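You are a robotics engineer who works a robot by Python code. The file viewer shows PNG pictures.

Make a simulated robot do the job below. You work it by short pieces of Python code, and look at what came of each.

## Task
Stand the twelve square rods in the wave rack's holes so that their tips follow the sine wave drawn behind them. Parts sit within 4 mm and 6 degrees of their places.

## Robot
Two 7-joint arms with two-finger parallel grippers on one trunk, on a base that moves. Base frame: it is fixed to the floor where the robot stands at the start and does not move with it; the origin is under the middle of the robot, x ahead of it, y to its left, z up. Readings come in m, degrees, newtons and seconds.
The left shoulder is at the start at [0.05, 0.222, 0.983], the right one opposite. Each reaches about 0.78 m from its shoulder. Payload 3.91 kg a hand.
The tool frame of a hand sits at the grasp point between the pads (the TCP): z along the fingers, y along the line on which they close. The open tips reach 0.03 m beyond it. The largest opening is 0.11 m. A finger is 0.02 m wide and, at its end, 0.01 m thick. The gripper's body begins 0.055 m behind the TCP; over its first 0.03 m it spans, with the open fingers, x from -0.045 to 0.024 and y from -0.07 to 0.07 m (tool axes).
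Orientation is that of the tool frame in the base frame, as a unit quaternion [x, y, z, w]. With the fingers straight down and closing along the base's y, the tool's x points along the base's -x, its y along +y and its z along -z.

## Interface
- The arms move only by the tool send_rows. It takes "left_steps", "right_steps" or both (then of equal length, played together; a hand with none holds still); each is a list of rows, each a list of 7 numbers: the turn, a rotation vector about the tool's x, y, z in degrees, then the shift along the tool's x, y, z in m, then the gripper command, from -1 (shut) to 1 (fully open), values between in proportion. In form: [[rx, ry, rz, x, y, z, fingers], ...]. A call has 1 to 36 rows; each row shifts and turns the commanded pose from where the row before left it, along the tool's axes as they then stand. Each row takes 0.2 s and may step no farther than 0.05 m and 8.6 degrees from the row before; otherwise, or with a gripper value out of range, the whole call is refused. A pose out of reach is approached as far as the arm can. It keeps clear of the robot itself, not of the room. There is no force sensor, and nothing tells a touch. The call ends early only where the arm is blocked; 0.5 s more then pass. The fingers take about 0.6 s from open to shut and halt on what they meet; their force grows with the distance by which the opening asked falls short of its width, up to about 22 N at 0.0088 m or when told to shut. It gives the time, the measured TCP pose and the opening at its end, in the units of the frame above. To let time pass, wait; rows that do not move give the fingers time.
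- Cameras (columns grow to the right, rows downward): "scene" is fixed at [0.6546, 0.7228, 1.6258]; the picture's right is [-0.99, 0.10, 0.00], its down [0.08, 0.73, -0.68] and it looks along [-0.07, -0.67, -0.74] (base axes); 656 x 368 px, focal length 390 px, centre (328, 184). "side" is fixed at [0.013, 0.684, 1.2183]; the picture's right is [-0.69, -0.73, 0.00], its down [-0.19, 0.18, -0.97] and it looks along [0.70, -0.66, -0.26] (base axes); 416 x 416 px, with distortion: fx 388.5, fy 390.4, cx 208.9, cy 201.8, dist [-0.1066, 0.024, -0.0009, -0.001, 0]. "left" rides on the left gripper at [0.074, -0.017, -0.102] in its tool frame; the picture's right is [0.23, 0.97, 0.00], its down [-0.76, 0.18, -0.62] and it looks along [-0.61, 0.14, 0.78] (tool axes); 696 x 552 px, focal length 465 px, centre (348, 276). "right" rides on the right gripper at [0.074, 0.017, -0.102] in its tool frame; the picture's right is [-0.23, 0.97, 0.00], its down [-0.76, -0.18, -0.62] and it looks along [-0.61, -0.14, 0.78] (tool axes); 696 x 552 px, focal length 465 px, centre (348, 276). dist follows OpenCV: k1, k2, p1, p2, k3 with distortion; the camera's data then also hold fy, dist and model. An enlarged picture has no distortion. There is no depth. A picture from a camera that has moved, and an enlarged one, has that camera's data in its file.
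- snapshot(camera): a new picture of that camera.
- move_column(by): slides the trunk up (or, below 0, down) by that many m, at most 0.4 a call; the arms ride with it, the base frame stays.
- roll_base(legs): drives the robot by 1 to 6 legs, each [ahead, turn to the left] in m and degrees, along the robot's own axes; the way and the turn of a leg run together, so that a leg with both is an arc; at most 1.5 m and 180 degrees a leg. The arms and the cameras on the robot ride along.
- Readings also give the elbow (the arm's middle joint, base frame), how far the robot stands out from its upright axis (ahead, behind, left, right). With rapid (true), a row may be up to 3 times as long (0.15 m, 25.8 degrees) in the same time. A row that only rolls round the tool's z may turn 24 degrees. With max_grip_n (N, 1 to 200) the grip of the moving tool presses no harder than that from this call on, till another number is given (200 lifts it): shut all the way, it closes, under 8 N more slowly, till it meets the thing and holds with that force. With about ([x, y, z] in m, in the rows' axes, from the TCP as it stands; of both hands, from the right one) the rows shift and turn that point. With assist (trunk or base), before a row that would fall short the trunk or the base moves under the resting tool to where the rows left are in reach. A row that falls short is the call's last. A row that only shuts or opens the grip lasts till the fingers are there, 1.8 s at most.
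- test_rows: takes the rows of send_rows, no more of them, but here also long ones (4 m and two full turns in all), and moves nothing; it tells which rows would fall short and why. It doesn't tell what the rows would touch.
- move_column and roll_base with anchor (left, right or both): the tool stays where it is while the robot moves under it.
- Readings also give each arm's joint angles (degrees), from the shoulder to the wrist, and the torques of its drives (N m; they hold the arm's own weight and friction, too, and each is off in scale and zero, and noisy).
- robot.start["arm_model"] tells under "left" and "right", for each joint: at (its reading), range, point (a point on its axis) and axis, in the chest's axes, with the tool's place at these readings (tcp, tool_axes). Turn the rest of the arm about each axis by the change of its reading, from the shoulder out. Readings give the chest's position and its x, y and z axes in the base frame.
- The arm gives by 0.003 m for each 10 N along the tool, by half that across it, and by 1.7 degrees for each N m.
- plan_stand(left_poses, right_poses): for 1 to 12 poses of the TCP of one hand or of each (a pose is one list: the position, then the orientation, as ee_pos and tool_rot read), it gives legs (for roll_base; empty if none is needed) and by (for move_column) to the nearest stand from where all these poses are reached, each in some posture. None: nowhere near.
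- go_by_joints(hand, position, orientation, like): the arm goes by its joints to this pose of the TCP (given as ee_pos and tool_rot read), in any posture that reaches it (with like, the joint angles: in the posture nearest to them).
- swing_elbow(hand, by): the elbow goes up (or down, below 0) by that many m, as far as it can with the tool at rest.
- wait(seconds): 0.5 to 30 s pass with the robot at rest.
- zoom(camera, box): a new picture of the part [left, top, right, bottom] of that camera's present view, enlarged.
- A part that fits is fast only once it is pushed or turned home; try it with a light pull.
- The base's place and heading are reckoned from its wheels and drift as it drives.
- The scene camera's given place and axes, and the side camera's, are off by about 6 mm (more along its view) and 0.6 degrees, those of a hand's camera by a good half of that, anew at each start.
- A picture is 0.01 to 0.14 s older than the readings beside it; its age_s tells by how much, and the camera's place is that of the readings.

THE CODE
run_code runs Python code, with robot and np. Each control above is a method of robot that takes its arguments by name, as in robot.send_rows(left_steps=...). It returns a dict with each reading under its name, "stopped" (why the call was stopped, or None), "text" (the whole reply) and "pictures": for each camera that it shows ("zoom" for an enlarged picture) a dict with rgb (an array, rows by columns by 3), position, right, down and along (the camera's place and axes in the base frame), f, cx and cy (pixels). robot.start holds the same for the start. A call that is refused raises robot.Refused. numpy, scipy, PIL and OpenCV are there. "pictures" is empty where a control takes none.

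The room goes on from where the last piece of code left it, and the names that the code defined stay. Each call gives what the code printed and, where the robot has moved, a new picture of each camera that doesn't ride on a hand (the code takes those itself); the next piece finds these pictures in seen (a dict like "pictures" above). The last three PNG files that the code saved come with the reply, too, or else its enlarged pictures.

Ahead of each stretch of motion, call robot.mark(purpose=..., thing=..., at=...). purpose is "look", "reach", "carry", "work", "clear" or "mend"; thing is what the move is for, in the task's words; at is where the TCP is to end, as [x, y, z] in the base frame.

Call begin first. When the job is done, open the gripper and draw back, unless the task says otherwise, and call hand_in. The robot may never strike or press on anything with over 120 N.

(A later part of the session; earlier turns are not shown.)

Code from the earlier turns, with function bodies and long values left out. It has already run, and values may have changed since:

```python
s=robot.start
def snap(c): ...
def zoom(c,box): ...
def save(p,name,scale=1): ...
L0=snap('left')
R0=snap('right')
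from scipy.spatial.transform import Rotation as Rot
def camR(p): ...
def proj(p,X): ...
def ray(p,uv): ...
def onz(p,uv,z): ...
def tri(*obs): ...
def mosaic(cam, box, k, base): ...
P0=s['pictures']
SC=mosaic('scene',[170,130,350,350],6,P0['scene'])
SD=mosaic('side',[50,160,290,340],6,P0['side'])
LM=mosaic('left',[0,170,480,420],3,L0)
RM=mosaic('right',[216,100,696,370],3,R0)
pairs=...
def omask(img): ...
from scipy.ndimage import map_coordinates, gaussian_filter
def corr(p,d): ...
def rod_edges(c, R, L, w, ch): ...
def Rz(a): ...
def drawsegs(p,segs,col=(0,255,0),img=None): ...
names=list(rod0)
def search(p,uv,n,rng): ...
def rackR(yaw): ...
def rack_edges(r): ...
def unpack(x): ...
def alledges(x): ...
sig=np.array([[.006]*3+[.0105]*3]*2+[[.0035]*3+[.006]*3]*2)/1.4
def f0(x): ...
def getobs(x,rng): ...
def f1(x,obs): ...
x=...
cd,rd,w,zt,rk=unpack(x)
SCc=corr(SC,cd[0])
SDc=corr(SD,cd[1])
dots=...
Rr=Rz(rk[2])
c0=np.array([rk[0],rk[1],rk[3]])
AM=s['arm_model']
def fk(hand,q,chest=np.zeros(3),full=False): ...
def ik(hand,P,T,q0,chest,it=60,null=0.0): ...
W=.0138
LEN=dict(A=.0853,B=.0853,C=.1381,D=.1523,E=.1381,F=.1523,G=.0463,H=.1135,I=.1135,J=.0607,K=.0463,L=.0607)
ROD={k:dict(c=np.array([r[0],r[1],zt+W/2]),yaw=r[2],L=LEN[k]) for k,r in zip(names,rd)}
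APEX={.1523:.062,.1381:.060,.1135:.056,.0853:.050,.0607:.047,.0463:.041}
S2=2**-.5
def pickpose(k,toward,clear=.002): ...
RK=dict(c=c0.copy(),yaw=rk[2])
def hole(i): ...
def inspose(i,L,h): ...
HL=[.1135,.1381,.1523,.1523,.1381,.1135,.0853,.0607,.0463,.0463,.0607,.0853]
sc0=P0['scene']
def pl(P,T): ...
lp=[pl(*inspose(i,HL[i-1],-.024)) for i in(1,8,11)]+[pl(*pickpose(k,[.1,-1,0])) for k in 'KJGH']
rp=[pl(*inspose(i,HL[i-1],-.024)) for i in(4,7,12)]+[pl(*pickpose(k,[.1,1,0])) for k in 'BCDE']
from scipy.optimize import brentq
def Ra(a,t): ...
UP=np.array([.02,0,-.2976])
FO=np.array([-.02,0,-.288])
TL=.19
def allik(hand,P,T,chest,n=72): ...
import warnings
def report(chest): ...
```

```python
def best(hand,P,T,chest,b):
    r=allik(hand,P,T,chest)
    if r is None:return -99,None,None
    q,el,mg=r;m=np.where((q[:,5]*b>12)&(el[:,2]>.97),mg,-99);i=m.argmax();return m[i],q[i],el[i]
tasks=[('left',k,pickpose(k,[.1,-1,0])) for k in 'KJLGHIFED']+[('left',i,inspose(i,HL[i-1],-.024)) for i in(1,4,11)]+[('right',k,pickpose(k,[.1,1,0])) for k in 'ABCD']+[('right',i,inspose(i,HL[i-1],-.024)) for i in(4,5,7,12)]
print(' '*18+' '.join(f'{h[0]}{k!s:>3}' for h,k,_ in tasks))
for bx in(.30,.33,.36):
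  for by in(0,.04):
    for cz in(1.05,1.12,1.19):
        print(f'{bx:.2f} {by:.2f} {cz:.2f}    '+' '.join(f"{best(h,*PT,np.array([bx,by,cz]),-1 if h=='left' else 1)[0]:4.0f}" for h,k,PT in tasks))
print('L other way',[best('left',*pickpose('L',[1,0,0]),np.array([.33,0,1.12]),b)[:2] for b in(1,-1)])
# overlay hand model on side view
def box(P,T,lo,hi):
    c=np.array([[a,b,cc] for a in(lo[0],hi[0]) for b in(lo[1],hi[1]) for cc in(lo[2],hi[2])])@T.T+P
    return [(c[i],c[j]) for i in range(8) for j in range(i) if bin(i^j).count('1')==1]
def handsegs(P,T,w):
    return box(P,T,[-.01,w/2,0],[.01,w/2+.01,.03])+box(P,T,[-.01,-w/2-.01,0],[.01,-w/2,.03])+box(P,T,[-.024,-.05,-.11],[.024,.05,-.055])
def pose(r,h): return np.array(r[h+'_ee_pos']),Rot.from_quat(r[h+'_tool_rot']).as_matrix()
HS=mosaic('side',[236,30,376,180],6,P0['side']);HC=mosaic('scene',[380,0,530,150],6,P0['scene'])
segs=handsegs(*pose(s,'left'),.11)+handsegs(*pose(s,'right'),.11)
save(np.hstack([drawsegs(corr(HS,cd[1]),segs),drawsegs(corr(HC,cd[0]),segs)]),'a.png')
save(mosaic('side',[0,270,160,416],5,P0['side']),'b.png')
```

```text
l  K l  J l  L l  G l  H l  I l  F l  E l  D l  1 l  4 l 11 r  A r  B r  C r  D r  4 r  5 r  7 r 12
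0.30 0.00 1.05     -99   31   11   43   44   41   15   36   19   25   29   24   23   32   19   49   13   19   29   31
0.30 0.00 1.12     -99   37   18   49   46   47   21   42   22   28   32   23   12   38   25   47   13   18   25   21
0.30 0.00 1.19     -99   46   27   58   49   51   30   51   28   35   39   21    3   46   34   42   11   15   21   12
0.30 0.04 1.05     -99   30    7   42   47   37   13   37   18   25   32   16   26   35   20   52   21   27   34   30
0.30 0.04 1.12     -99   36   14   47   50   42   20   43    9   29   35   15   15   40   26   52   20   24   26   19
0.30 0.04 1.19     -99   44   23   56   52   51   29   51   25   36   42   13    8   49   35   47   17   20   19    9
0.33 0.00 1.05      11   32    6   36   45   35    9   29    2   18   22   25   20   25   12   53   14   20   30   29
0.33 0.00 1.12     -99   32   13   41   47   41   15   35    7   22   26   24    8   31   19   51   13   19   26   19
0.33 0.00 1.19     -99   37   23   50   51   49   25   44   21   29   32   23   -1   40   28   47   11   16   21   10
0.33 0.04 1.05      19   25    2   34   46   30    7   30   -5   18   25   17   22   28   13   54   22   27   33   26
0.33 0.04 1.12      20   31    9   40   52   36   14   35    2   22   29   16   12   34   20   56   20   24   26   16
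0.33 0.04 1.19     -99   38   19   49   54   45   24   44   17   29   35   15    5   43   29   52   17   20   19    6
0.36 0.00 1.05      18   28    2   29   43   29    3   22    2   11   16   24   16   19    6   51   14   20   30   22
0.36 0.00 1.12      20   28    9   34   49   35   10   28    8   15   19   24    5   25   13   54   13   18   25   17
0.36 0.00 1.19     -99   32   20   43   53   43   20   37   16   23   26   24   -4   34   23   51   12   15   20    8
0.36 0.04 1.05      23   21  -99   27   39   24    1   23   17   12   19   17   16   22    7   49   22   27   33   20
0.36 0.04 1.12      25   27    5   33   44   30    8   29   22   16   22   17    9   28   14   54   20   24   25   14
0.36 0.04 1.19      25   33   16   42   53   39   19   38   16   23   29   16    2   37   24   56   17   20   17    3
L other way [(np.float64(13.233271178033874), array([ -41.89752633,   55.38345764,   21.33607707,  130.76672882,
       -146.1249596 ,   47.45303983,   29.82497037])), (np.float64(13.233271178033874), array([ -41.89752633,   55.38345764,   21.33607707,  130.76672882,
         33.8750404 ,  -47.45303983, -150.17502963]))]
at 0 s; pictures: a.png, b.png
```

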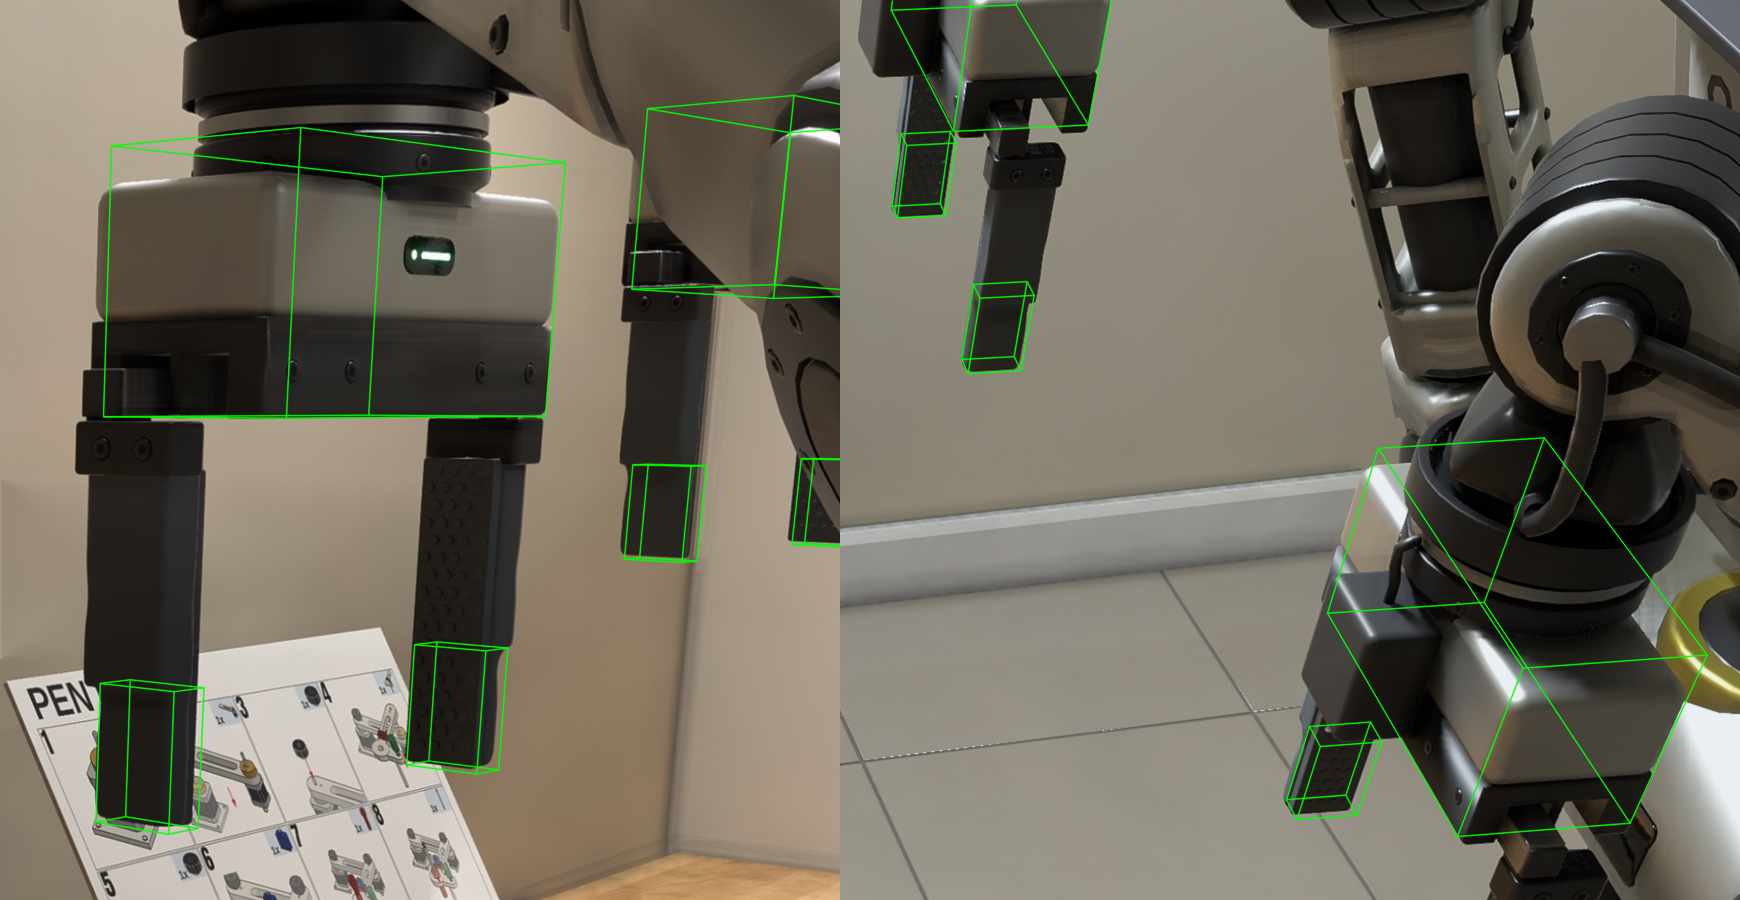

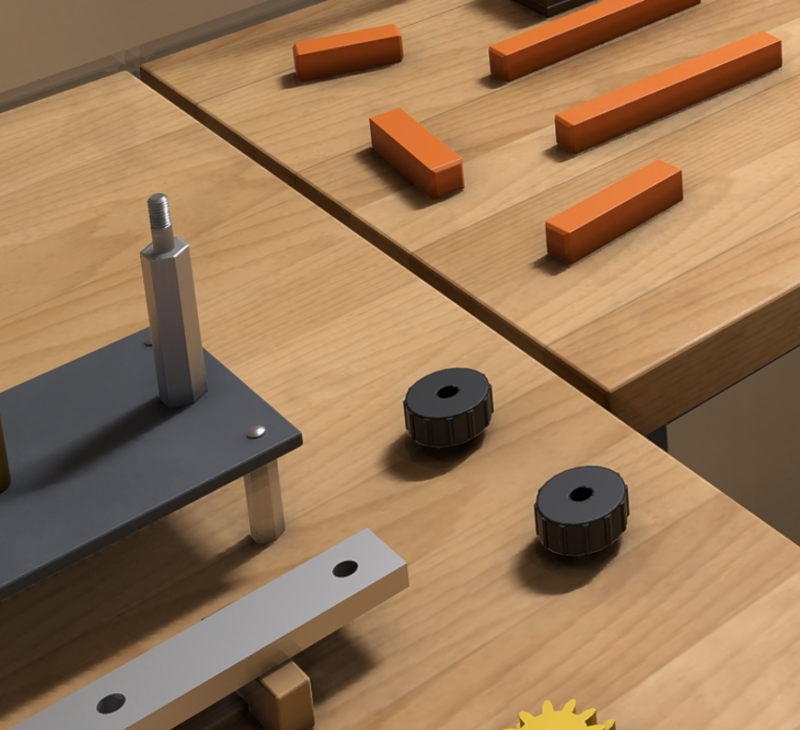

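```python
B5=mosaic('side',[0,270,160,416],5,P0['side']);B5c=corr(B5,cd[1])
foot=onz(B5c,(265,538),zt);print('plate foot',foot)
def heightat(p,uv,xy):
    d=ray(p,uv);t=(xy-p['position'][:2])@d[:2]/(d[:2]@d[:2]);return p['position']+t*d
pz=heightat(B5c,(256,432),foot[:2])[2];pb=onz(B5c,(182,393),pz);POST=heightat(B5c,(159,197),pb[:2]);print(pz,pb,POST)
APEX={.1523:.056,.1381:.056,.1135:.054,.0853:.050,.0607:.047,.0463:.0425}
up=np.array([0,0,1.])
def pickpose(k,toward,t=40,clear=.002):
    r=ROD[k];d=np.array([np.cos(r['yaw']),np.sin(r['yaw']),0]);t=np.radians(t)
    if d@toward<0:d=-d
    z=d*np.sin(t)-up*np.cos(t);xx=d*np.cos(t)+up*np.sin(t);T=np.c_[xx,np.cross(z,xx),z]
    apex=r['c']+d*(r['L']/2-APEX[r['L']]);apex[2]=r['c'][2]-W/2+clear
    return apex-T@[-.01,0,.03],T
def inspose(i,L,h,t=40):
    f=Rz(RK['yaw'])[:,0];t=np.radians(t);z=f*np.cos(t)-up*np.sin(t);xx=-f*np.sin(t)-up*np.cos(t);T=np.c_[xx,np.cross(z,xx),z]
    apex=hole(i)+up*(h+APEX[L])+f*(W/2-.002)
    return apex-T@[-.01,0,.03],T
for t in(30,38):
  tasks=[('left',k,pickpose(k,[.1,-1,0],t)) for k in 'KJLGHIFED']+[('left',k+'r',pickpose(k,[.1,1,0],t)) for k in 'KJ']+[('left',i,inspose(i,HL[i-1],-.024,t)) for i in(1,4,11)]+[('right',k,pickpose(k,[.1,1,0],t)) for k in 'ABCDEFJ']+[('right',i,inspose(i,HL[i-1],-.024,t)) for i in(4,5,7,12)]
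  print(t,' '*15+' '.join(f'{h[0]}{k!s:>3}' for h,k,_ in tasks))
  for bx in(.28,.31,.34):
    for by in(0,.04):
      for cz in(1.05,1.12,1.19):
        print(f'{bx:.2f} {by:.2f} {cz:.2f}    '+' '.join(f"{best(h,*PT,np.array([bx,by,cz]),-1 if h=='left' else 1)[0]:4.0f}" for h,k,PT in tasks))
  P,T=pickpose('J',[0,-1,0],t);print('J wrist',P-T[:,2]*.19,np.linalg.norm(P-T[:,2]*.19-POST))
```

```text
plate foot [0.54621515 0.51022711 0.80238028]
0.8398962060694966 [0.58045157 0.51830574 0.83989621] [0.58018852 0.51740988 0.90819292]
30                l  K l  J l  L l  G l  H l  I l  F l  E l  D l Kr l Jr l  1 l  4 l 11 r  A r  B r  C r  D r  E r  F r  J r  4 r  5 r  7 r 12
0.28 0.00 1.05     -99   33   22   40   46   40   16   37   16   30   18   24   28   23   44   36   22   41   39   26   -7   12   16   21    8
0.28 0.00 1.12     -99   37   26   44   52   44   21   39   16   33   23   30   34   22   42   40   26   39   38   26   -8    9   13   15   -0
0.28 0.00 1.19     -99   44   34   49   55   51   29   44   26   38   25   39   43   20   36   47   34   36   36   25  -13    7    8    9   -6
0.28 0.04 1.05      23   27   18   36   49   36   14   32   16   28   19   25   32   15   44   37   21   47   43   34    3   18   20   19    4
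0.28 0.04 1.12      15   31   22   38   54   40   17   34   14   32   22   31   37   14   44   41   26   46   45   33    3   13   15   11   -6
0.28 0.04 1.19     -99   38   30   43   58   48   29   41   24   35   24   40   45   11   38   48   33   42   43   32    0    9   11    6   -8
0.31 0.00 1.05      25   27   16   37   48   33   10   32   11   28   16   17   22   24   36   28   15   45   40   26   -5   12   16   21    7
0.31 0.00 1.12      28   31   21   39   54   37   15   33   10   31   20   24   28   24   38   32   20   44   40   26   -6    9   12   14   -1
0.31 0.00 1.19     -99   39   28   44   57   44   23   41   19   37   24   33   37   22   31   40   28   40   38   26   -9    7    8    8   -4
0.31 0.04 1.05      29   21   12   32   47   29   10   28   12   26   16   18   25   16   36   30   15   50   36   33    4   18   20   18    3
0.31 0.04 1.12      32   25   16   34   51   33   14   28   10   31   21   24   31   16   40   34   19   50   40   34    4   13   15   11   -7
0.31 0.04 1.19      27   33   25   40   56   41   23   38   17   34   23   34   40   13   33   41   27   47   45   33    2    9   10    5   -6
0.34 0.00 1.05      28   22   11   31   43   26    3   25    7   26    9   11   16   22   29   21    9   48   35   25   -4   12   16   21    6
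0.34 0.00 1.12      33   26   15   35   47   30    9   28    3   30   14   18   22   23   33   26   14   47   39   26   -5    9   12   14   -2
0.34 0.00 1.19      35   34   23   42   54   38   17   36   12   36   22   27   31   23   25   33   22   44   39   26   -6    5    7    8   -2
0.34 0.04 1.05      32   16    6   27   40   23    2   23    9   25   10   12   19   17   29   23    8   51   30   30    4   17   20   18    1
0.34 0.04 1.12      37   20   11   28   44   27    9   23    1   29   15   18   25   16   33   27   13   53   34   33    4   12   15   11   -8
0.34 0.04 1.19      39   28   20   38   51   34   18   34   10   32   22   28   34   15   27   35   21   50   41   34    3    9   10    5   -3
J wrist [0.6048746  0.45373813 0.99990587] 0.11434491533937825
38                l  K l  J l  L l  G l  H l  I l  F l  E l  D l Kr l Jr l  1 l  4 l 11 r  A r  B r  C r  D r  E r  F r  J r  4 r  5 r  7 r 12
0.28 0.00 1.05     -99   37   18   47   44   43   17   40   21   26   14   26   31   23   38   36   22   44   44   31   -0   13   18   27   21
0.28 0.00 1.12     -99   41   23   52   49   48   23   45   21   30   18   31   35   22   29   41   27   42   43   31   -2   11   16   22   11
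0.28 0.00 1.19     -99   49   31   58   51   54   31   53   27   34   22   39   43   20   19   49   35   37   41   29   -6    8   12   16    3
0.28 0.04 1.05     -99   30   13   43   48   39   17   40   17   25   16   27   34   15   38   38   22   50   40   37    9   20   25   27   19
0.28 0.04 1.12     -99   35   19   48   51   44   22   42   19   29   19   31   38   14   31   43   27   47   45   38    8   17   21   20    8
0.28 0.04 1.19     -99   43   27   53   54   52   31   48   25   32   21   39   44   11   21   51   36   43   47   37    5   13   15   13   -2
0.31 0.00 1.05      14   31   12   39   45   36   11   33   15   24   13   19   24   24   31   29   15   48   38   31    1   14   19   26   19
0.31 0.00 1.12     -99   36   18   44   51   41   16   37   12   28   17   24   29   24   24   34   21   46   43   31    0   12   16   21    9
0.31 0.00 1.19     -99   42   26   52   53   49   25   45   21   32   21   32   36   22   14   42   29   42   42   30   -2    9   12   14    1
0.31 0.04 1.05      22   25    8   38   49   32   10   34   13   23   15   20   27   16   31   31   16   51   34   31    9   21   24   27   17
0.31 0.04 1.12      24   30   13   43   53   37   16   38    7   27   19   25   32   16   26   36   21   52   38   36    9   18   20   18    5
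0.31 0.04 1.19     -99   38   22   49   57   45   25   45   18   30   20   33   39   14   17   44   30   48   46   38    7   13   16   11   -4
0.34 0.00 1.05      22   27    7   32   45   29    5   25    6   22   11   13   17   23   24   22    9   51   32   30    1   14   19   26   18
0.34 0.00 1.12      24   32   13   37   50   34   11   30    1   26   17   18   22   24   20   27   15   50   37   31    1   12   16   20    8
0.34 0.00 1.19     -99   35   22   45   54   42   20   39   14   31   19   26   30   23    9   35   24   46   44   31   -1    8   12   15   -0
0.34 0.04 1.05      26   20    2   31   41   25    4   27   -1   22   13   13   21   17   24   24    9   52   27   26    9   20   24   26   15
0.34 0.04 1.12      30   25    8   36   46   30   10   32    3   25   18   19   25   17   22   29   15   55   32   31    9   17   19   18    3
0.34 0.04 1.19      30   33   18   44   54   38   19   40   11   28   18   27   33   15   13   37   24   52   40   38    9   13   15   11   -6
J wrist [0.60022657 0.47954863 0.98389926] 0.08698533575845069
at 0 s; pictures: 084_zoom.png, 085_zoom.png, 086_zoom.png
```

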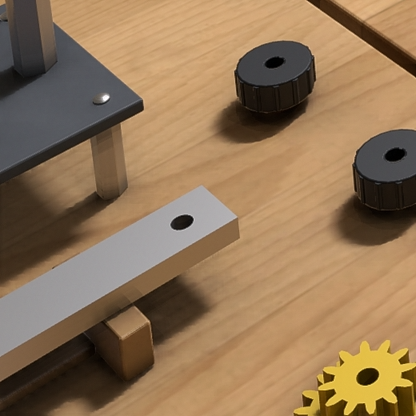

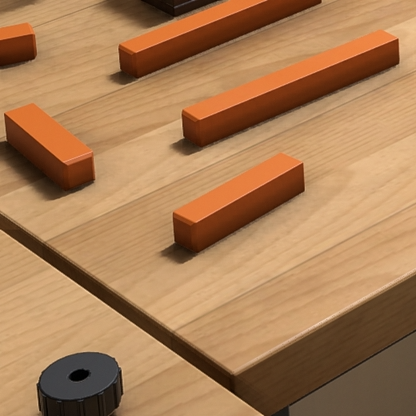

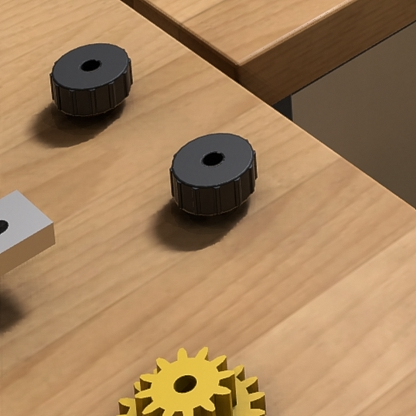

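```python
def show(r):
    for k,v in r.items():
        if k not in('text','pictures','arm_model','chest axes'): print(k,v)
robot.mark(purpose='reach',thing='square rods (go to the table)',at=[0.64,0.234,1.28])
r=robot.move_column(by=0.12);show(r)
r=robot.roll_base(legs=[[0.31,0]]);show(r);print(r['chest axes'])
ST=r
```

```text
stopped None
time 2.0
left_ee_pos [0.33, 0.234, 1.2796]
left_tool_rot [-0.001, 1.0, 0.001, 0.0]
left_width 0.1101
left_joint angles [-9.9, 146.4, 45.7, 84.1, 147.4, -110.6, 35.1]
left_joint torques [3.97, 4.01, 3.02, -6.21, 0.12, -0.15, 0.03]
left_elbow [0.11, 0.3755, 1.3515]
right_ee_pos [0.3911, -0.1012, 1.3182]
right_tool_rot [0.001, 1.0, 0.001, 0.001]
right_width 0.11
right_joint angles [156.1, 7.4, -128.4, 52.5, -25.6, 115.0, -143.4]
right_joint torques [8.44, 0.91, 2.01, -4.18, 0.04, 0.05, 0.01]
right_elbow [0.181, -0.2442, 1.3744]
trunk travel left (down, up) [-0.345, 0.137]
robot x, y, heading [0.0024, -0.0024, 0.1]
stands out [0.438, 0.293, 0.45, 0.32]
chest position [-0.0006, 0.0001, 1.1044]
stopped None
time 4.5
left_ee_pos [0.6373, 0.2329, 1.2801]
left_tool_rot [0.0, 1.0, 0.0, 0.0]
left_width 0.1101
left_joint angles [-9.9, 146.4, 45.7, 84.1, 147.4, -110.7, 35.0]
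left_joint torques [4.11, 3.13, 2.7, -5.89, 0.03, -0.08, 0.08]
left_elbow [0.4137, 0.3758, 1.356]
right_ee_pos [0.6973, -0.1025, 1.319]
right_tool_rot [0.003, 1.0, 0.0, 0.001]
right_width 0.11
right_joint angles [156.0, 7.3, -128.4, 52.3, -25.6, 115.2, -143.5]
right_joint torques [7.87, 0.8, 2.11, -4.07, -0.02, 0.07, -0.01]
right_elbow [0.487, -0.2447, 1.3706]
trunk travel left (down, up) [-0.345, 0.137]
robot x, y, heading [0.3032, 0.0019, -0.2]
stands out [0.438, 0.293, 0.45, 0.319]
chest position [0.3058, 0.0002, 1.1037]
[[1.0, -0.0033, 0.0], [0.0033, 1.0, 0.0], [0.0, 0.0, 1.0]]
at 4 s; pictures: scene, side
```

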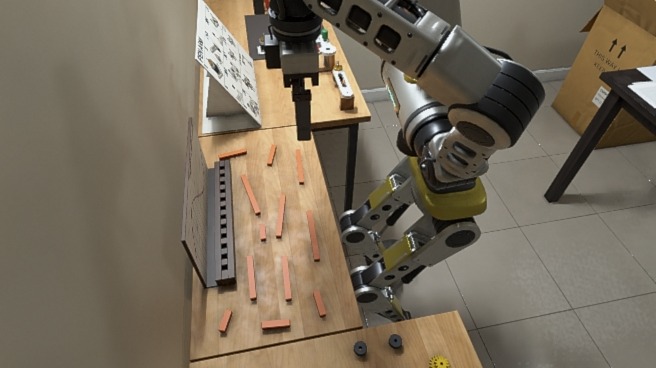

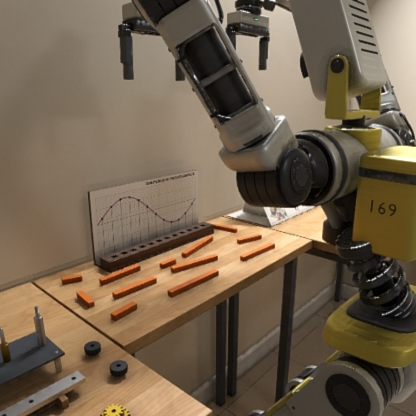

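```python
L1=snap('left');R1=snap('right')
def worldsegs(keys=None):
    segs=[]
    for k,r in ROD.items():
        if keys is None or k in keys:
            P,Q,_,_,lg=rod_edges(r['c'],Rz(r['yaw']),r['L'],W,.0015);segs+=list(zip(P,Q))
    P,Q=rack_edges(np.r_[rk,zt]);return segs+list(zip(P,Q))
save(drawsegs(L1,worldsegs()),'a.png');save(drawsegs(R1,worldsegs()),'b.png')
def rows_between(P0_,T0_,P1,T1,n,g):
    rv=Rot.from_matrix(T0_.T@T1).as_rotvec();rows=[];P=P0_;T=T0_
    for i in range(1,n+1):
        Pn=P0_+(P1-P0_)*i/n;Tn=T0_@Rot.from_rotvec(rv*i/n).as_matrix()
        rows.append([float(v) for v in np.r_[np.degrees(Rot.from_matrix(T.T@Tn).as_rotvec()),T.T@(Pn-P),g]]);P,T=Pn,Tn
    return rows
Pp,Tp=pickpose('G',[0,-1,0],36)
t=robot.test_rows(left_steps=rows_between(*pose(ST,'left'),Pp+up*.06,Tp,14,0))
print(t)
print({k:v for k,v in L1.items() if k!='rgb'}, {k:v for k,v in robot.snapshot(camera='left').items() if k!='pictures'})
```

```text
{'stopped': None, 'text': 'every row is in reach', 'every row is in reach': '', 'pictures': {}}
{'position': array([0.5624, 0.2157, 1.3827]), 'right': array([-0.2264,  0.974 ,  0.0016]), 'down': array([0.7612, 0.1759, 0.6243]), 'along': array([ 0.6078,  0.1426, -0.7812]), 'f': 464.8, 'cx': 348.0, 'cy': 276.0, 'age_s': 0.034} {'stopped': None, 'text': 'taken', 'taken': ''}
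at 4 s; pictures: scene, side, a.png, b.png
```

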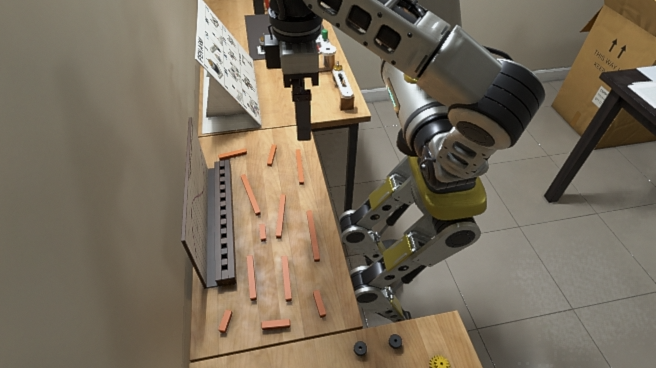

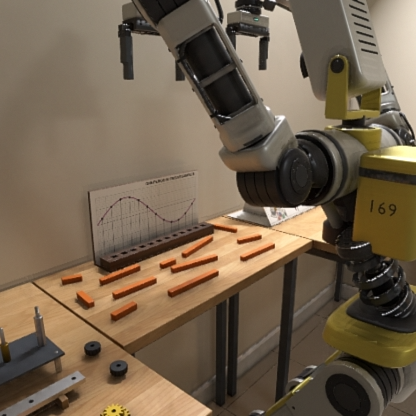

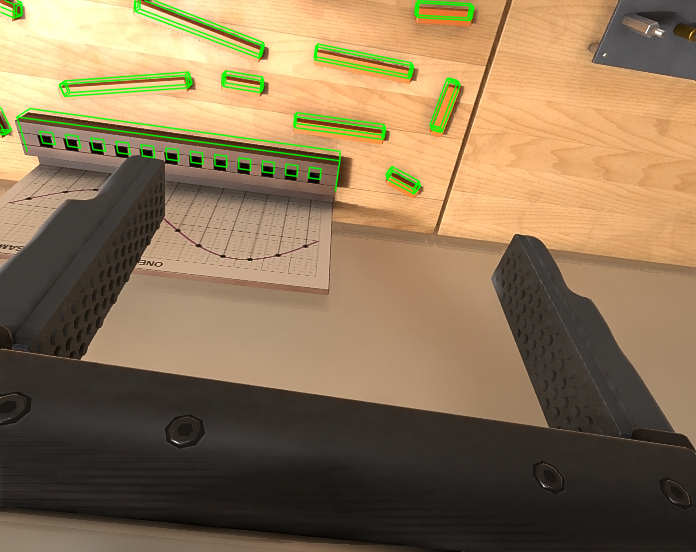

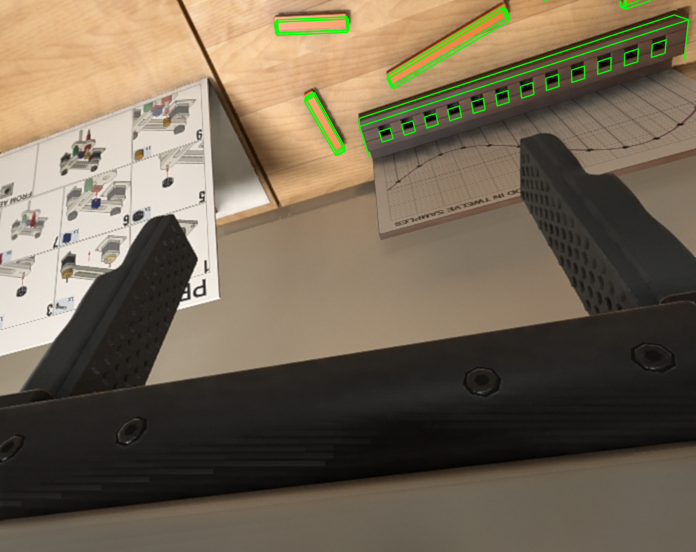

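```python
def orth(M):
    u,_,vt=np.linalg.svd(M);return u@vt
CAMT={'left':np.array([.074,-.017,-.102]),'right':np.array([.074,.017,-.102])}
CAMR={}
for h,ps in(('left',[(L0,s),(L1,ST)]),('right',[(R0,s),(R1,ST)])):
    for p,r in ps:
        P,T=pose(r,h);print(h,(camR(p)@T).round(4).tolist(),((p['position']-P)@T).round(4))
    CAMR[h]=np.mean([camR(p)@pose(r,h)[1] for p,r in ps],0)
m=(CAMR['left']+np.diag([-1,1,1.])@CAMR['right']@np.diag([1,-1,1.]))/2;m[0,2]=0;m=orth(m)
CAMR={'left':m,'right':np.diag([-1,1,1.])@m@np.diag([1,-1,1.])};print(m.round(4))
CAMT={'left':np.array([.0738,-.0171,-.1016]),'right':np.array([.0738,.0171,-.1016])}
def toolof(p,h):
    T=orth(camR(p)).T@CAMR[h];return p['position']-T@CAMT[h],T
print(toolof(L1,'left'),toolof(R1,'right'))
LM1=mosaic('left',[0,0,500,260],3,L1);RM1=mosaic('right',[240,0,696,200],3,R1)
save(LM1,'a.png');save(RM1,'b.png')
```

```text
left [[0.2264, 0.974, 0.0033], [-0.7616, 0.1791, -0.6229], [-0.6074, 0.1385, 0.7823]] [ 0.0733 -0.0168 -0.1014]
left [[0.2264, 0.974, -0.0016], [-0.7612, 0.1759, -0.6243], [-0.6078, 0.1426, 0.7812]] [ 0.0749 -0.0172 -0.1026]
right [[-0.2287, 0.9736, 0.0016], [-0.7616, -0.1778, -0.623], [-0.6063, -0.1436, 0.7821]] [ 0.0737  0.0171 -0.1017]
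right [[-0.2287, 0.9736, -0.0001], [-0.7623, -0.179, -0.622], [-0.6055, -0.1421, 0.783]] [ 0.073   0.0169 -0.1004]
[[ 0.2275  0.9738  0.    ]
 [-0.7617  0.178  -0.6231]
 [-0.6067  0.1417  0.7822]]
(array([0.63633457, 0.23291552, 1.28121742]), array([[-0.99999873,  0.00111641,  0.00113758],
       [ 0.00111863,  0.99999747,  0.00194997],
       [-0.0011354 ,  0.00195124, -0.99999745]])) (array([ 0.6979423 , -0.10278281,  1.31774052]), array([[-9.99974417e-01,  7.12349118e-03,  6.49646481e-04],
       [ 7.12376376e-03,  9.99974538e-01,  4.18240110e-04],
       [-6.46650610e-04,  4.22857338e-04, -9.99999702e-01]]))
at 4 s; pictures: a.png, b.png
```

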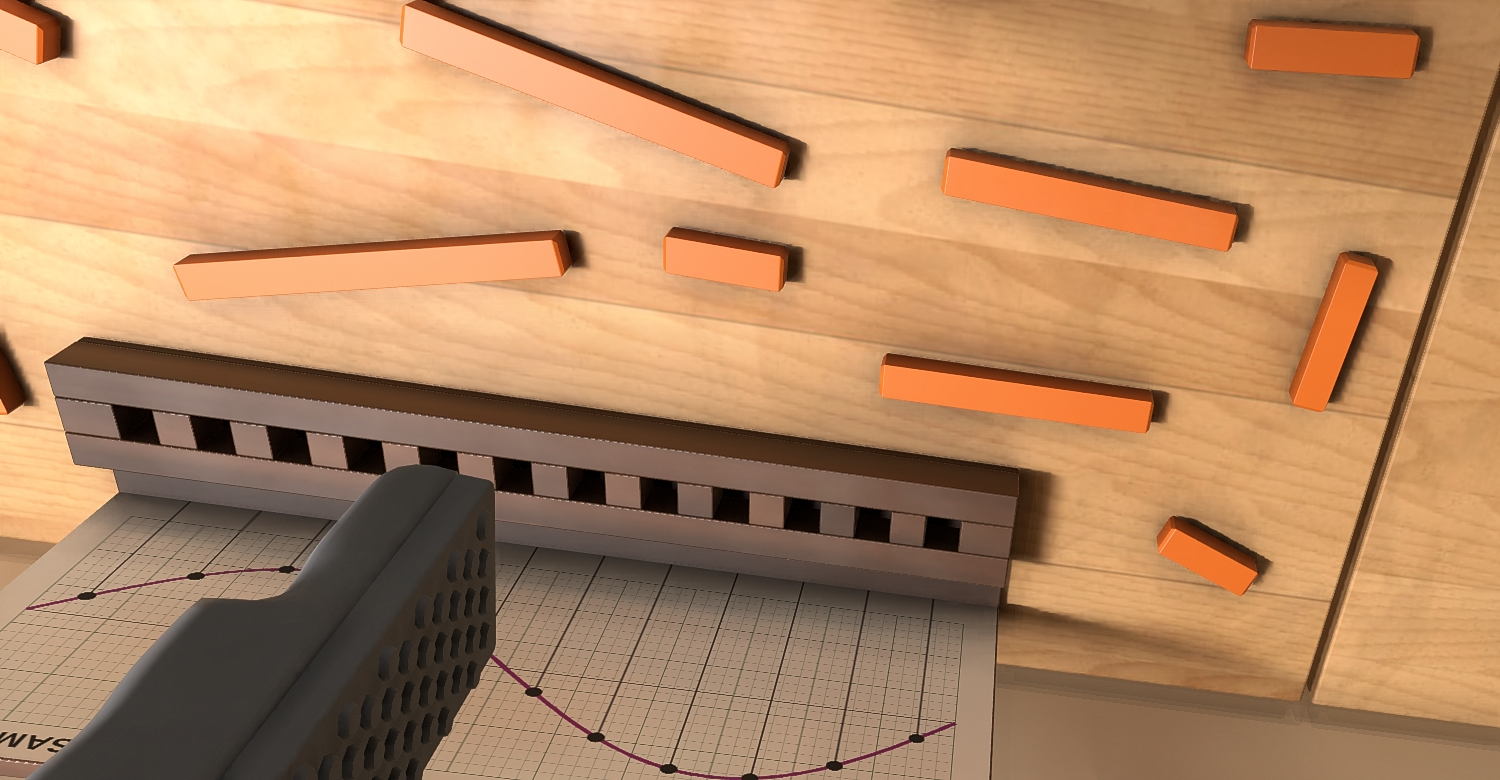

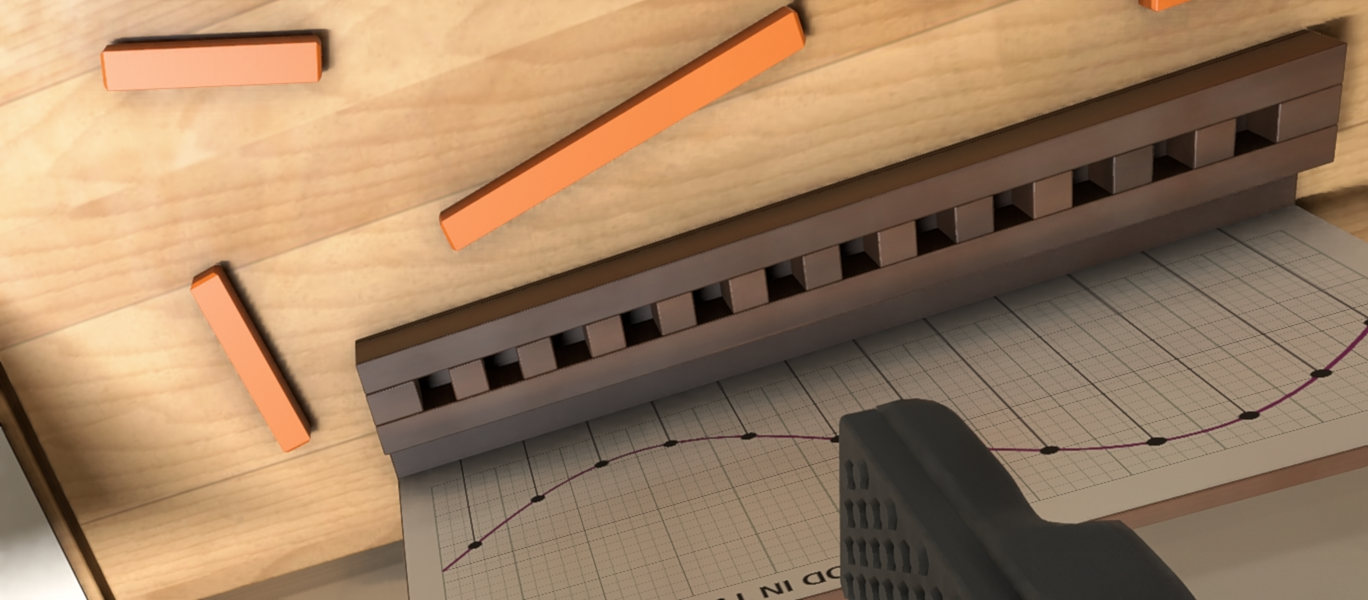

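```python
import time
def RV(v):
    th=np.linalg.norm(v)
    if th<1e-12:return np.eye(3)
    a=v/th;K=np.array([[0,-a[2],a[1]],[a[2],0,-a[0]],[-a[1],a[0],0]]);return np.eye(3)+np.sin(th)*K+(1-np.cos(th))*K@K
def Rz(a): c,s_=np.cos(a),np.sin(a);return np.array([[c,-s_,0],[s_,c,0],[0,0,1.]])
_z=np.zeros(3);_I=np.eye(3)
_t=[rod_edges(_z,_I,*a) for a in((1,0,0),(0,1,0),(0,0,1))]
TP=[t[0] for t in _t];TQ=[t[1] for t in _t];TN1,TN2,TLG=_t[0][2:]
def rodPQ(c,R,L,w,ch): return (TP[0]*L+TP[1]*w+TP[2]*ch)@R.T+c,(TQ[0]*L+TQ[1]*w+TQ[2]*ch)@R.T+c
def rackPQ(r,ztab):
    x_,y_,yaw,ztop,pitch,hs,Lr,Wr=r;E=[];h=hs/2
    for i in range(12):
        u=(5.5-i)*pitch
        E+=[[-h,u+h,0,h,u+h,0],[-h,u-h,0,h,u-h,0],[-h,u-h,0,-h,u+h,0],[h,u-h,0,h,u+h,0]]
    a,b,d=Wr/2,Lr/2,ztab-ztop
    E+=[[-a,-b,0,-a,b,0],[a,-b,0,a,b,0],[-a,b,0,a,b,0],[-a,-b,0,a,-b,0],[-a,b,0,-a,b,d],[-a,-b,0,-a,-b,d]]
    E=np.array(E);R=Rz(yaw);c=np.array([x_,y_,ztop]);return E[:,:3]@R.T+c,E[:,3:]@R.T+c
def prep(p):
    if 'g' not in p: p['g']=np.stack([gaussian_filter(np.sqrt(p['rgb'][...,i].astype(np.float32)),0.8) for i in range(3)],-1)
    return p
def hitbox(O,X,b,shr=0):
    c,R,h=b;o=(O-c)@R;d=(X-O)@R;d=np.where(np.abs(d)<1e-12,1e-12,d);h=h-shr
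    t1=(-h-o)/d;t2=(h-o)/d;tn=np.minimum(t1,t2).max(1);tf=np.maximum(t1,t2).min(1)
    return (tn<tf)&(tn<1)&(tf>0)
def bx(P,T,lo,hi): lo=np.array(lo);hi=np.array(hi);return (P+T@((lo+hi)/2),T,(hi-lo)/2)
def handboxes(P,T,w):
    o=[bx(P,T,[-.0245,-.053,-.105],[.0245,.053,-.055]),bx(P,T,[-.045,-.02,-.1],[-.02,.02,-.055])]
    for sg in(1,-1):
        for xw,th,z0,z1 in((.010,.010,0,.03),(.012,.016,-.055,.001)):
            ys=sorted([sg*w/2,sg*(w/2+th)]);o.append(bx(P,T,[-xw,ys[0],z0],[xw,ys[1],z1]))
    return o
LK=sorted(set(LEN.values()))
PAR={'scene':cd[0].copy(),'side':cd[1].copy(),'left':np.zeros(6),'right':np.zeros(6),'odo':np.zeros(3),'len':np.array(LK),'w':np.array([.0138,.0015]),'zt':np.array([zt]),'rack':rk.copy()}
for k in names: PAR[k]=np.r_[ROD[k]['c'][:2],ROD[k]['yaw']]
SIG={'scene':sig[0],'side':sig[0],'left':sig[2],'right':sig[2],'odo':np.array([.004,.004,.006])}
NS=np.array([.0005]*3+[.0012]*3)
OC=np.array([.3,0,0])
def odo(P,T,par=None):
    o=(par or PAR)['odo'];R=Rz(o[2]);return R@(P-OC)+OC+[o[0],o[1],0],R@T
def unodo(P,T):
    o=PAR['odo'];R=Rz(o[2]);return R.T@(P-OC-[o[0],o[1],0])+OC,R.T@T
def camfromtool(p,h,P,T,par):
    he=par[h];q={k:p[k] for k in('f','cx','cy')};q['position']=P+T@(CAMT[h]+he[:3])
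    q['right'],q['down'],q['along']=CAMR[h]@RV(he[3:]).T@T.T;return q
def vtool(v,par):
    P,T=v['tool']
    if v['ep']:P,T=odo(P,T,par)
    n=par[v['id']];return P+n[:3],RV(n[3:])@T
def vcam(v,par):
    if v['kind'] in('scene','side'): 
        d=par[v['kind']];p=v['p'];q={k:p[k] for k in('f','cx','cy')};q['position']=p['position']+d[:3];q['right'],q['down'],q['along']=v['R0']@RV(d[3:]).T;return q
    return camfromtool(v['p'],v['kind'],*vtool(v,par),par)
def rlen(k,par): return par['len'][LK.index(LEN[k])]
def lying(k,par): r=par[k];return np.array([r[0],r[1],par['zt'][0]+par['w'][0]/2]),Rz(r[2])
def objPQ(o,v,par):
    if o=='rack':return rackPQ(par['rack'],par['zt'][0])
    return rodPQ(*lying(o,par),rlen(o,par),*par['w'])
def rackboxes(par):
    r=par['rack'];c=np.array([r[0],r[1],r[3]]);R=Rz(r[2])
    return [bx(c,R,[-r[7]/2,-r[6]/2,-.03],[r[7]/2,r[6]/2,0]),bx(c,R,[.0435,-r[6]/2,-.03],[.0525,r[6]/2,.167])]
VIEWS=[];PLACED={};ONTABLE=set(names)
def holew(i,par=None):
    r=(par or PAR)['rack'];return np.array([r[0],r[1],r[3]])+Rz(r[2])@[0,(6.5-i)*r[4],0]
def placedboxes(pl_):
    return [bx(holew(i),Rz(PAR['rack'][2]),[-.008,-.008,-.02],[.008,.008,LEN[k]-.023]) for i,k in pl_.items()]
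def mkview(p,kind,ep=1,width=.11,rods=None,add=True):
    v=dict(p=prep(p),kind=kind,ep=ep,width=width,rods=sorted(ONTABLE if rods is None else rods),placed=dict(PLACED),id=f'v{len(VIEWS)}' if add else 'tmp',extra=[])
    if kind in CAMT: v['tool']=toolof(p,kind);PAR[v['id']]=np.zeros(6);SIG[v['id']]=NS
    else: v['R0']=orth(camR(p))
    if add:VIEWS.append(v)
    return v
def sample(p,cam,P,Q,keep,boxes,own,rng,step=14,kmax=14,thr=.3):
    H,W_=p['rgb'].shape[:2];I=[];X=[]
    for e in np.where(keep)[0]:
        za,zb=(P[e]-cam['position'])@cam['along'],(Q[e]-cam['position'])@cam['along']
        if min(za,zb)<.03: continue
        a=proj(cam,P[e]);b=proj(cam,Q[e]);l=np.linalg.norm(b-a)
        if l<8: continue
        k=int(np.clip(l/step,2,kmax*(3 if l>900 else 1)));t=(np.arange(k)+1)/(k+1)
        I+=[e]*k;X.append(P[e]+t[:,None]*(Q[e]-P[e]))
    if not I:return np.zeros(0,int),np.zeros((0,2))
    I=np.array(I);X=np.vstack(X);U=proj(cam,X);m=rng+3
    ok=(U[:,0]>m)&(U[:,0]<W_-m)&(U[:,1]>m)&(U[:,1]<H-m)
    for b in boxes: ok&=~hitbox(cam['position'],X,b,-.001)
    for b in own: ok&=~hitbox(cam['position'],X,b,.0004)
    I=I[ok];U=U[ok]
    if not len(I):return I,U
    d=proj(cam,Q[I])-proj(cam,P[I]);d/=np.linalg.norm(d,axis=1)[:,None]
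    uv,g=search(p,U,np.c_[-d[:,1],d[:,0]],rng);ok=g>thr
    return I[ok],uv[ok]
def rodkeep(cam,P,Q,R,ontable):
    vv=cam['position']-(P+Q)/2;vv/=np.linalg.norm(vv,axis=1)[:,None];n1=TN1@R.T;n2=TN2@R.T
    a=(vv*n1).sum(1);b=(vv*n2).sum(1);mn=np.minimum(a,b);mx=np.maximum(a,b)
    keep=(mx>.12)&((mn<-.02)|(TLG&(mn>.2)))
    if ontable: keep&=np.minimum(n1[:,2],n2[:,2])>-.5
    return keep
def observe(v,rng):
    cam=vcam(v,PAR);v['obs']={}
    hb=handboxes(*vtool(v,PAR),v['width']) if v['kind'] in CAMT else []
    hb=hb+placedboxes(v['placed'])+v['extra']
    rb={k:(*lying(k,PAR),np.array([rlen(k,PAR),.014,.014])/2) for k in v['rods']};RB=rackboxes(PAR)
    for o in v['rods']+['rack']:
        P,Q=objPQ(o,v,PAR)
        if o=='rack':
            keep=np.ones(len(P),bool);I,uv=sample(v['p'],cam,P,Q,keep,hb+list(rb.values())+RB[1:],RB[:1],rng)
        else:
            keep=rodkeep(cam,P,Q,rb[o][1],True);I,uv=sample(v['p'],cam,P,Q,keep,hb+[b for k,b in rb.items() if k!=o]+RB,[],rng)
        if len(I):v['obs'][o]=(I,uv)
def edgeres(cam,P,Q,I,uv):
    a=proj(cam,P[I]);d=proj(cam,Q[I])-a;d/=np.linalg.norm(d,axis=1)[:,None];e=uv-a
    return e[:,1]*d[:,0]-e[:,0]*d[:,1]
def vres(v,par):
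    cam=vcam(v,par)
    return np.concatenate([edgeres(cam,*objPQ(o,v,par),I,uv) for o,(I,uv) in v['obs'].items()]+[np.zeros(0)])
def deps(v): return {v['kind'],v['id'],'odo','len','w','zt','rack'}|set(v['obs'])
def solve(views,free,c=1.,it=4,s0=2.):
    free=[k for k in free if k in PAR];off={};n=0
    for k in free:off[k]=n;n+=len(PAR[k])
    for _ in range(it):
        H=np.eye(n)*1e2;g=np.zeros(n)
        for v in views:
            r=vres(v,PAR);J=np.zeros((len(r),n));D=deps(v)
            for k in free:
                if k not in D:continue
                for j in range(len(PAR[k])):
                    PAR[k][j]+=1e-6;J[:,off[k]+j]=(vres(v,PAR)-r)/1e-6;PAR[k][j]-=1e-6
            w_=1/(1+(r/c)**2)/s0**2;H+=J.T@(J*w_[:,None]);g+=J.T@(r*w_);v['r']=r
        for k in free:
            if k in SIG:
                i=off[k]+np.arange(len(PAR[k]));H[i,i]+=1/SIG[k]**2;g[i]+=PAR[k]/SIG[k]**2
        d=-np.linalg.solve(H,g)
        for k in free:PAR[k]+=d[off[k]:off[k]+len(PAR[k])]
    sd=np.sqrt(np.diag(np.linalg.inv(H)));return {k:sd[off[k]:off[k]+len(PAR[k])] for k in free}
def drawview(v,extra=[]):
    cam=vcam(v,PAR);img=v['p']['rgb'].copy()
    for o,(I,uv) in v['obs'].items():
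        P,Q=objPQ(o,v,PAR);e=np.unique(I);drawsegs(cam,zip(P[e],Q[e]),img=img)
    drawsegs(cam,extra,(0,255,255),img=img)
    return img
vs=[mkview(SC,'scene',0),mkview(SD,'side',0),mkview(LM,'left',0),mkview(RM,'right',0),mkview(LM1,'left'),mkview(RM1,'right')]
for h,i in(('left',2),('right',3)):
    T=vs[i]['tool'][1];PAR[h]=np.r_[T.T@cd[i][:3],T.T@cd[i][3:]]
t0=time.time()
for rng in(8,5):
    for v in vs[4:]:observe(v,rng)
    solve(vs[4:],['odo','v4','v5'],c=rng/3)
for rng in(4,2.5):
    for v in vs:observe(v,rng)
    sd=solve(vs,list(PAR),c=.7,it=3)
def status(keys=('left','right','odo','len','w','zt','rack')):
    for k in keys:print(k,(PAR[k]*1000).round(2),'+-',(sd[k]*1000).round(2) if k in sd else '')
    print([(v['id'],len(v['r']),round(float(np.median(np.abs(v['r']))),2)) for v in VIEWS if 'r' in v])
status();print(time.time()-t0,[ (PAR[v['id']]*1000).round(1) for v in vs[2:]])
save(drawview(vs[4]),'a.png');save(drawview(vs[5]),'b.png')
```

```text
left [ 2.25 -1.22  3.27 -1.13  3.89 -3.23] +- [1.73 1.77 1.66 1.84 2.2  2.5 ]
right [-1.78  0.51 -2.03  2.51 -4.98  0.92] +- [1.87 2.09 1.75 2.07 2.55 2.51]
odo [ 0.97 -1.17  1.85] +- [1.54 1.27 1.68]
len [ 46.8   60.78  85.33 113.71 138.22 152.54] +- [0.63 0.65 0.65 0.61 0.79 0.85]
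w [13.83  1.45] +- [0.09 0.31]
zt [801.9] +- [2.79]
rack [849.74  71.57  83.69 831.54  29.92  15.1  388.47  42.83] +- [2.7  2.22 2.68 2.72 0.12 0.13 1.49 0.22]
[('v0', 320, 0.23), ('v1', 394, 0.16), ('v2', 144, 0.08), ('v3', 99, 0.14), ('v4', 347, 0.18), ('v5', 231, 0.15)]
1.1933646202087402 [array([-0.1,  0.2,  0.1,  0.6,  0. ,  0.4]), array([ 0.1, -0.2,  0.1, -0.7, -0.3, -0.3]), array([ 0. , -0.3, -0.3, -0.5,  0.2, -0.1]), array([-0. ,  0.2,  0. ,  0.5, -0. ,  0.2])]
at 4 s; pictures: a.png, b.png
```

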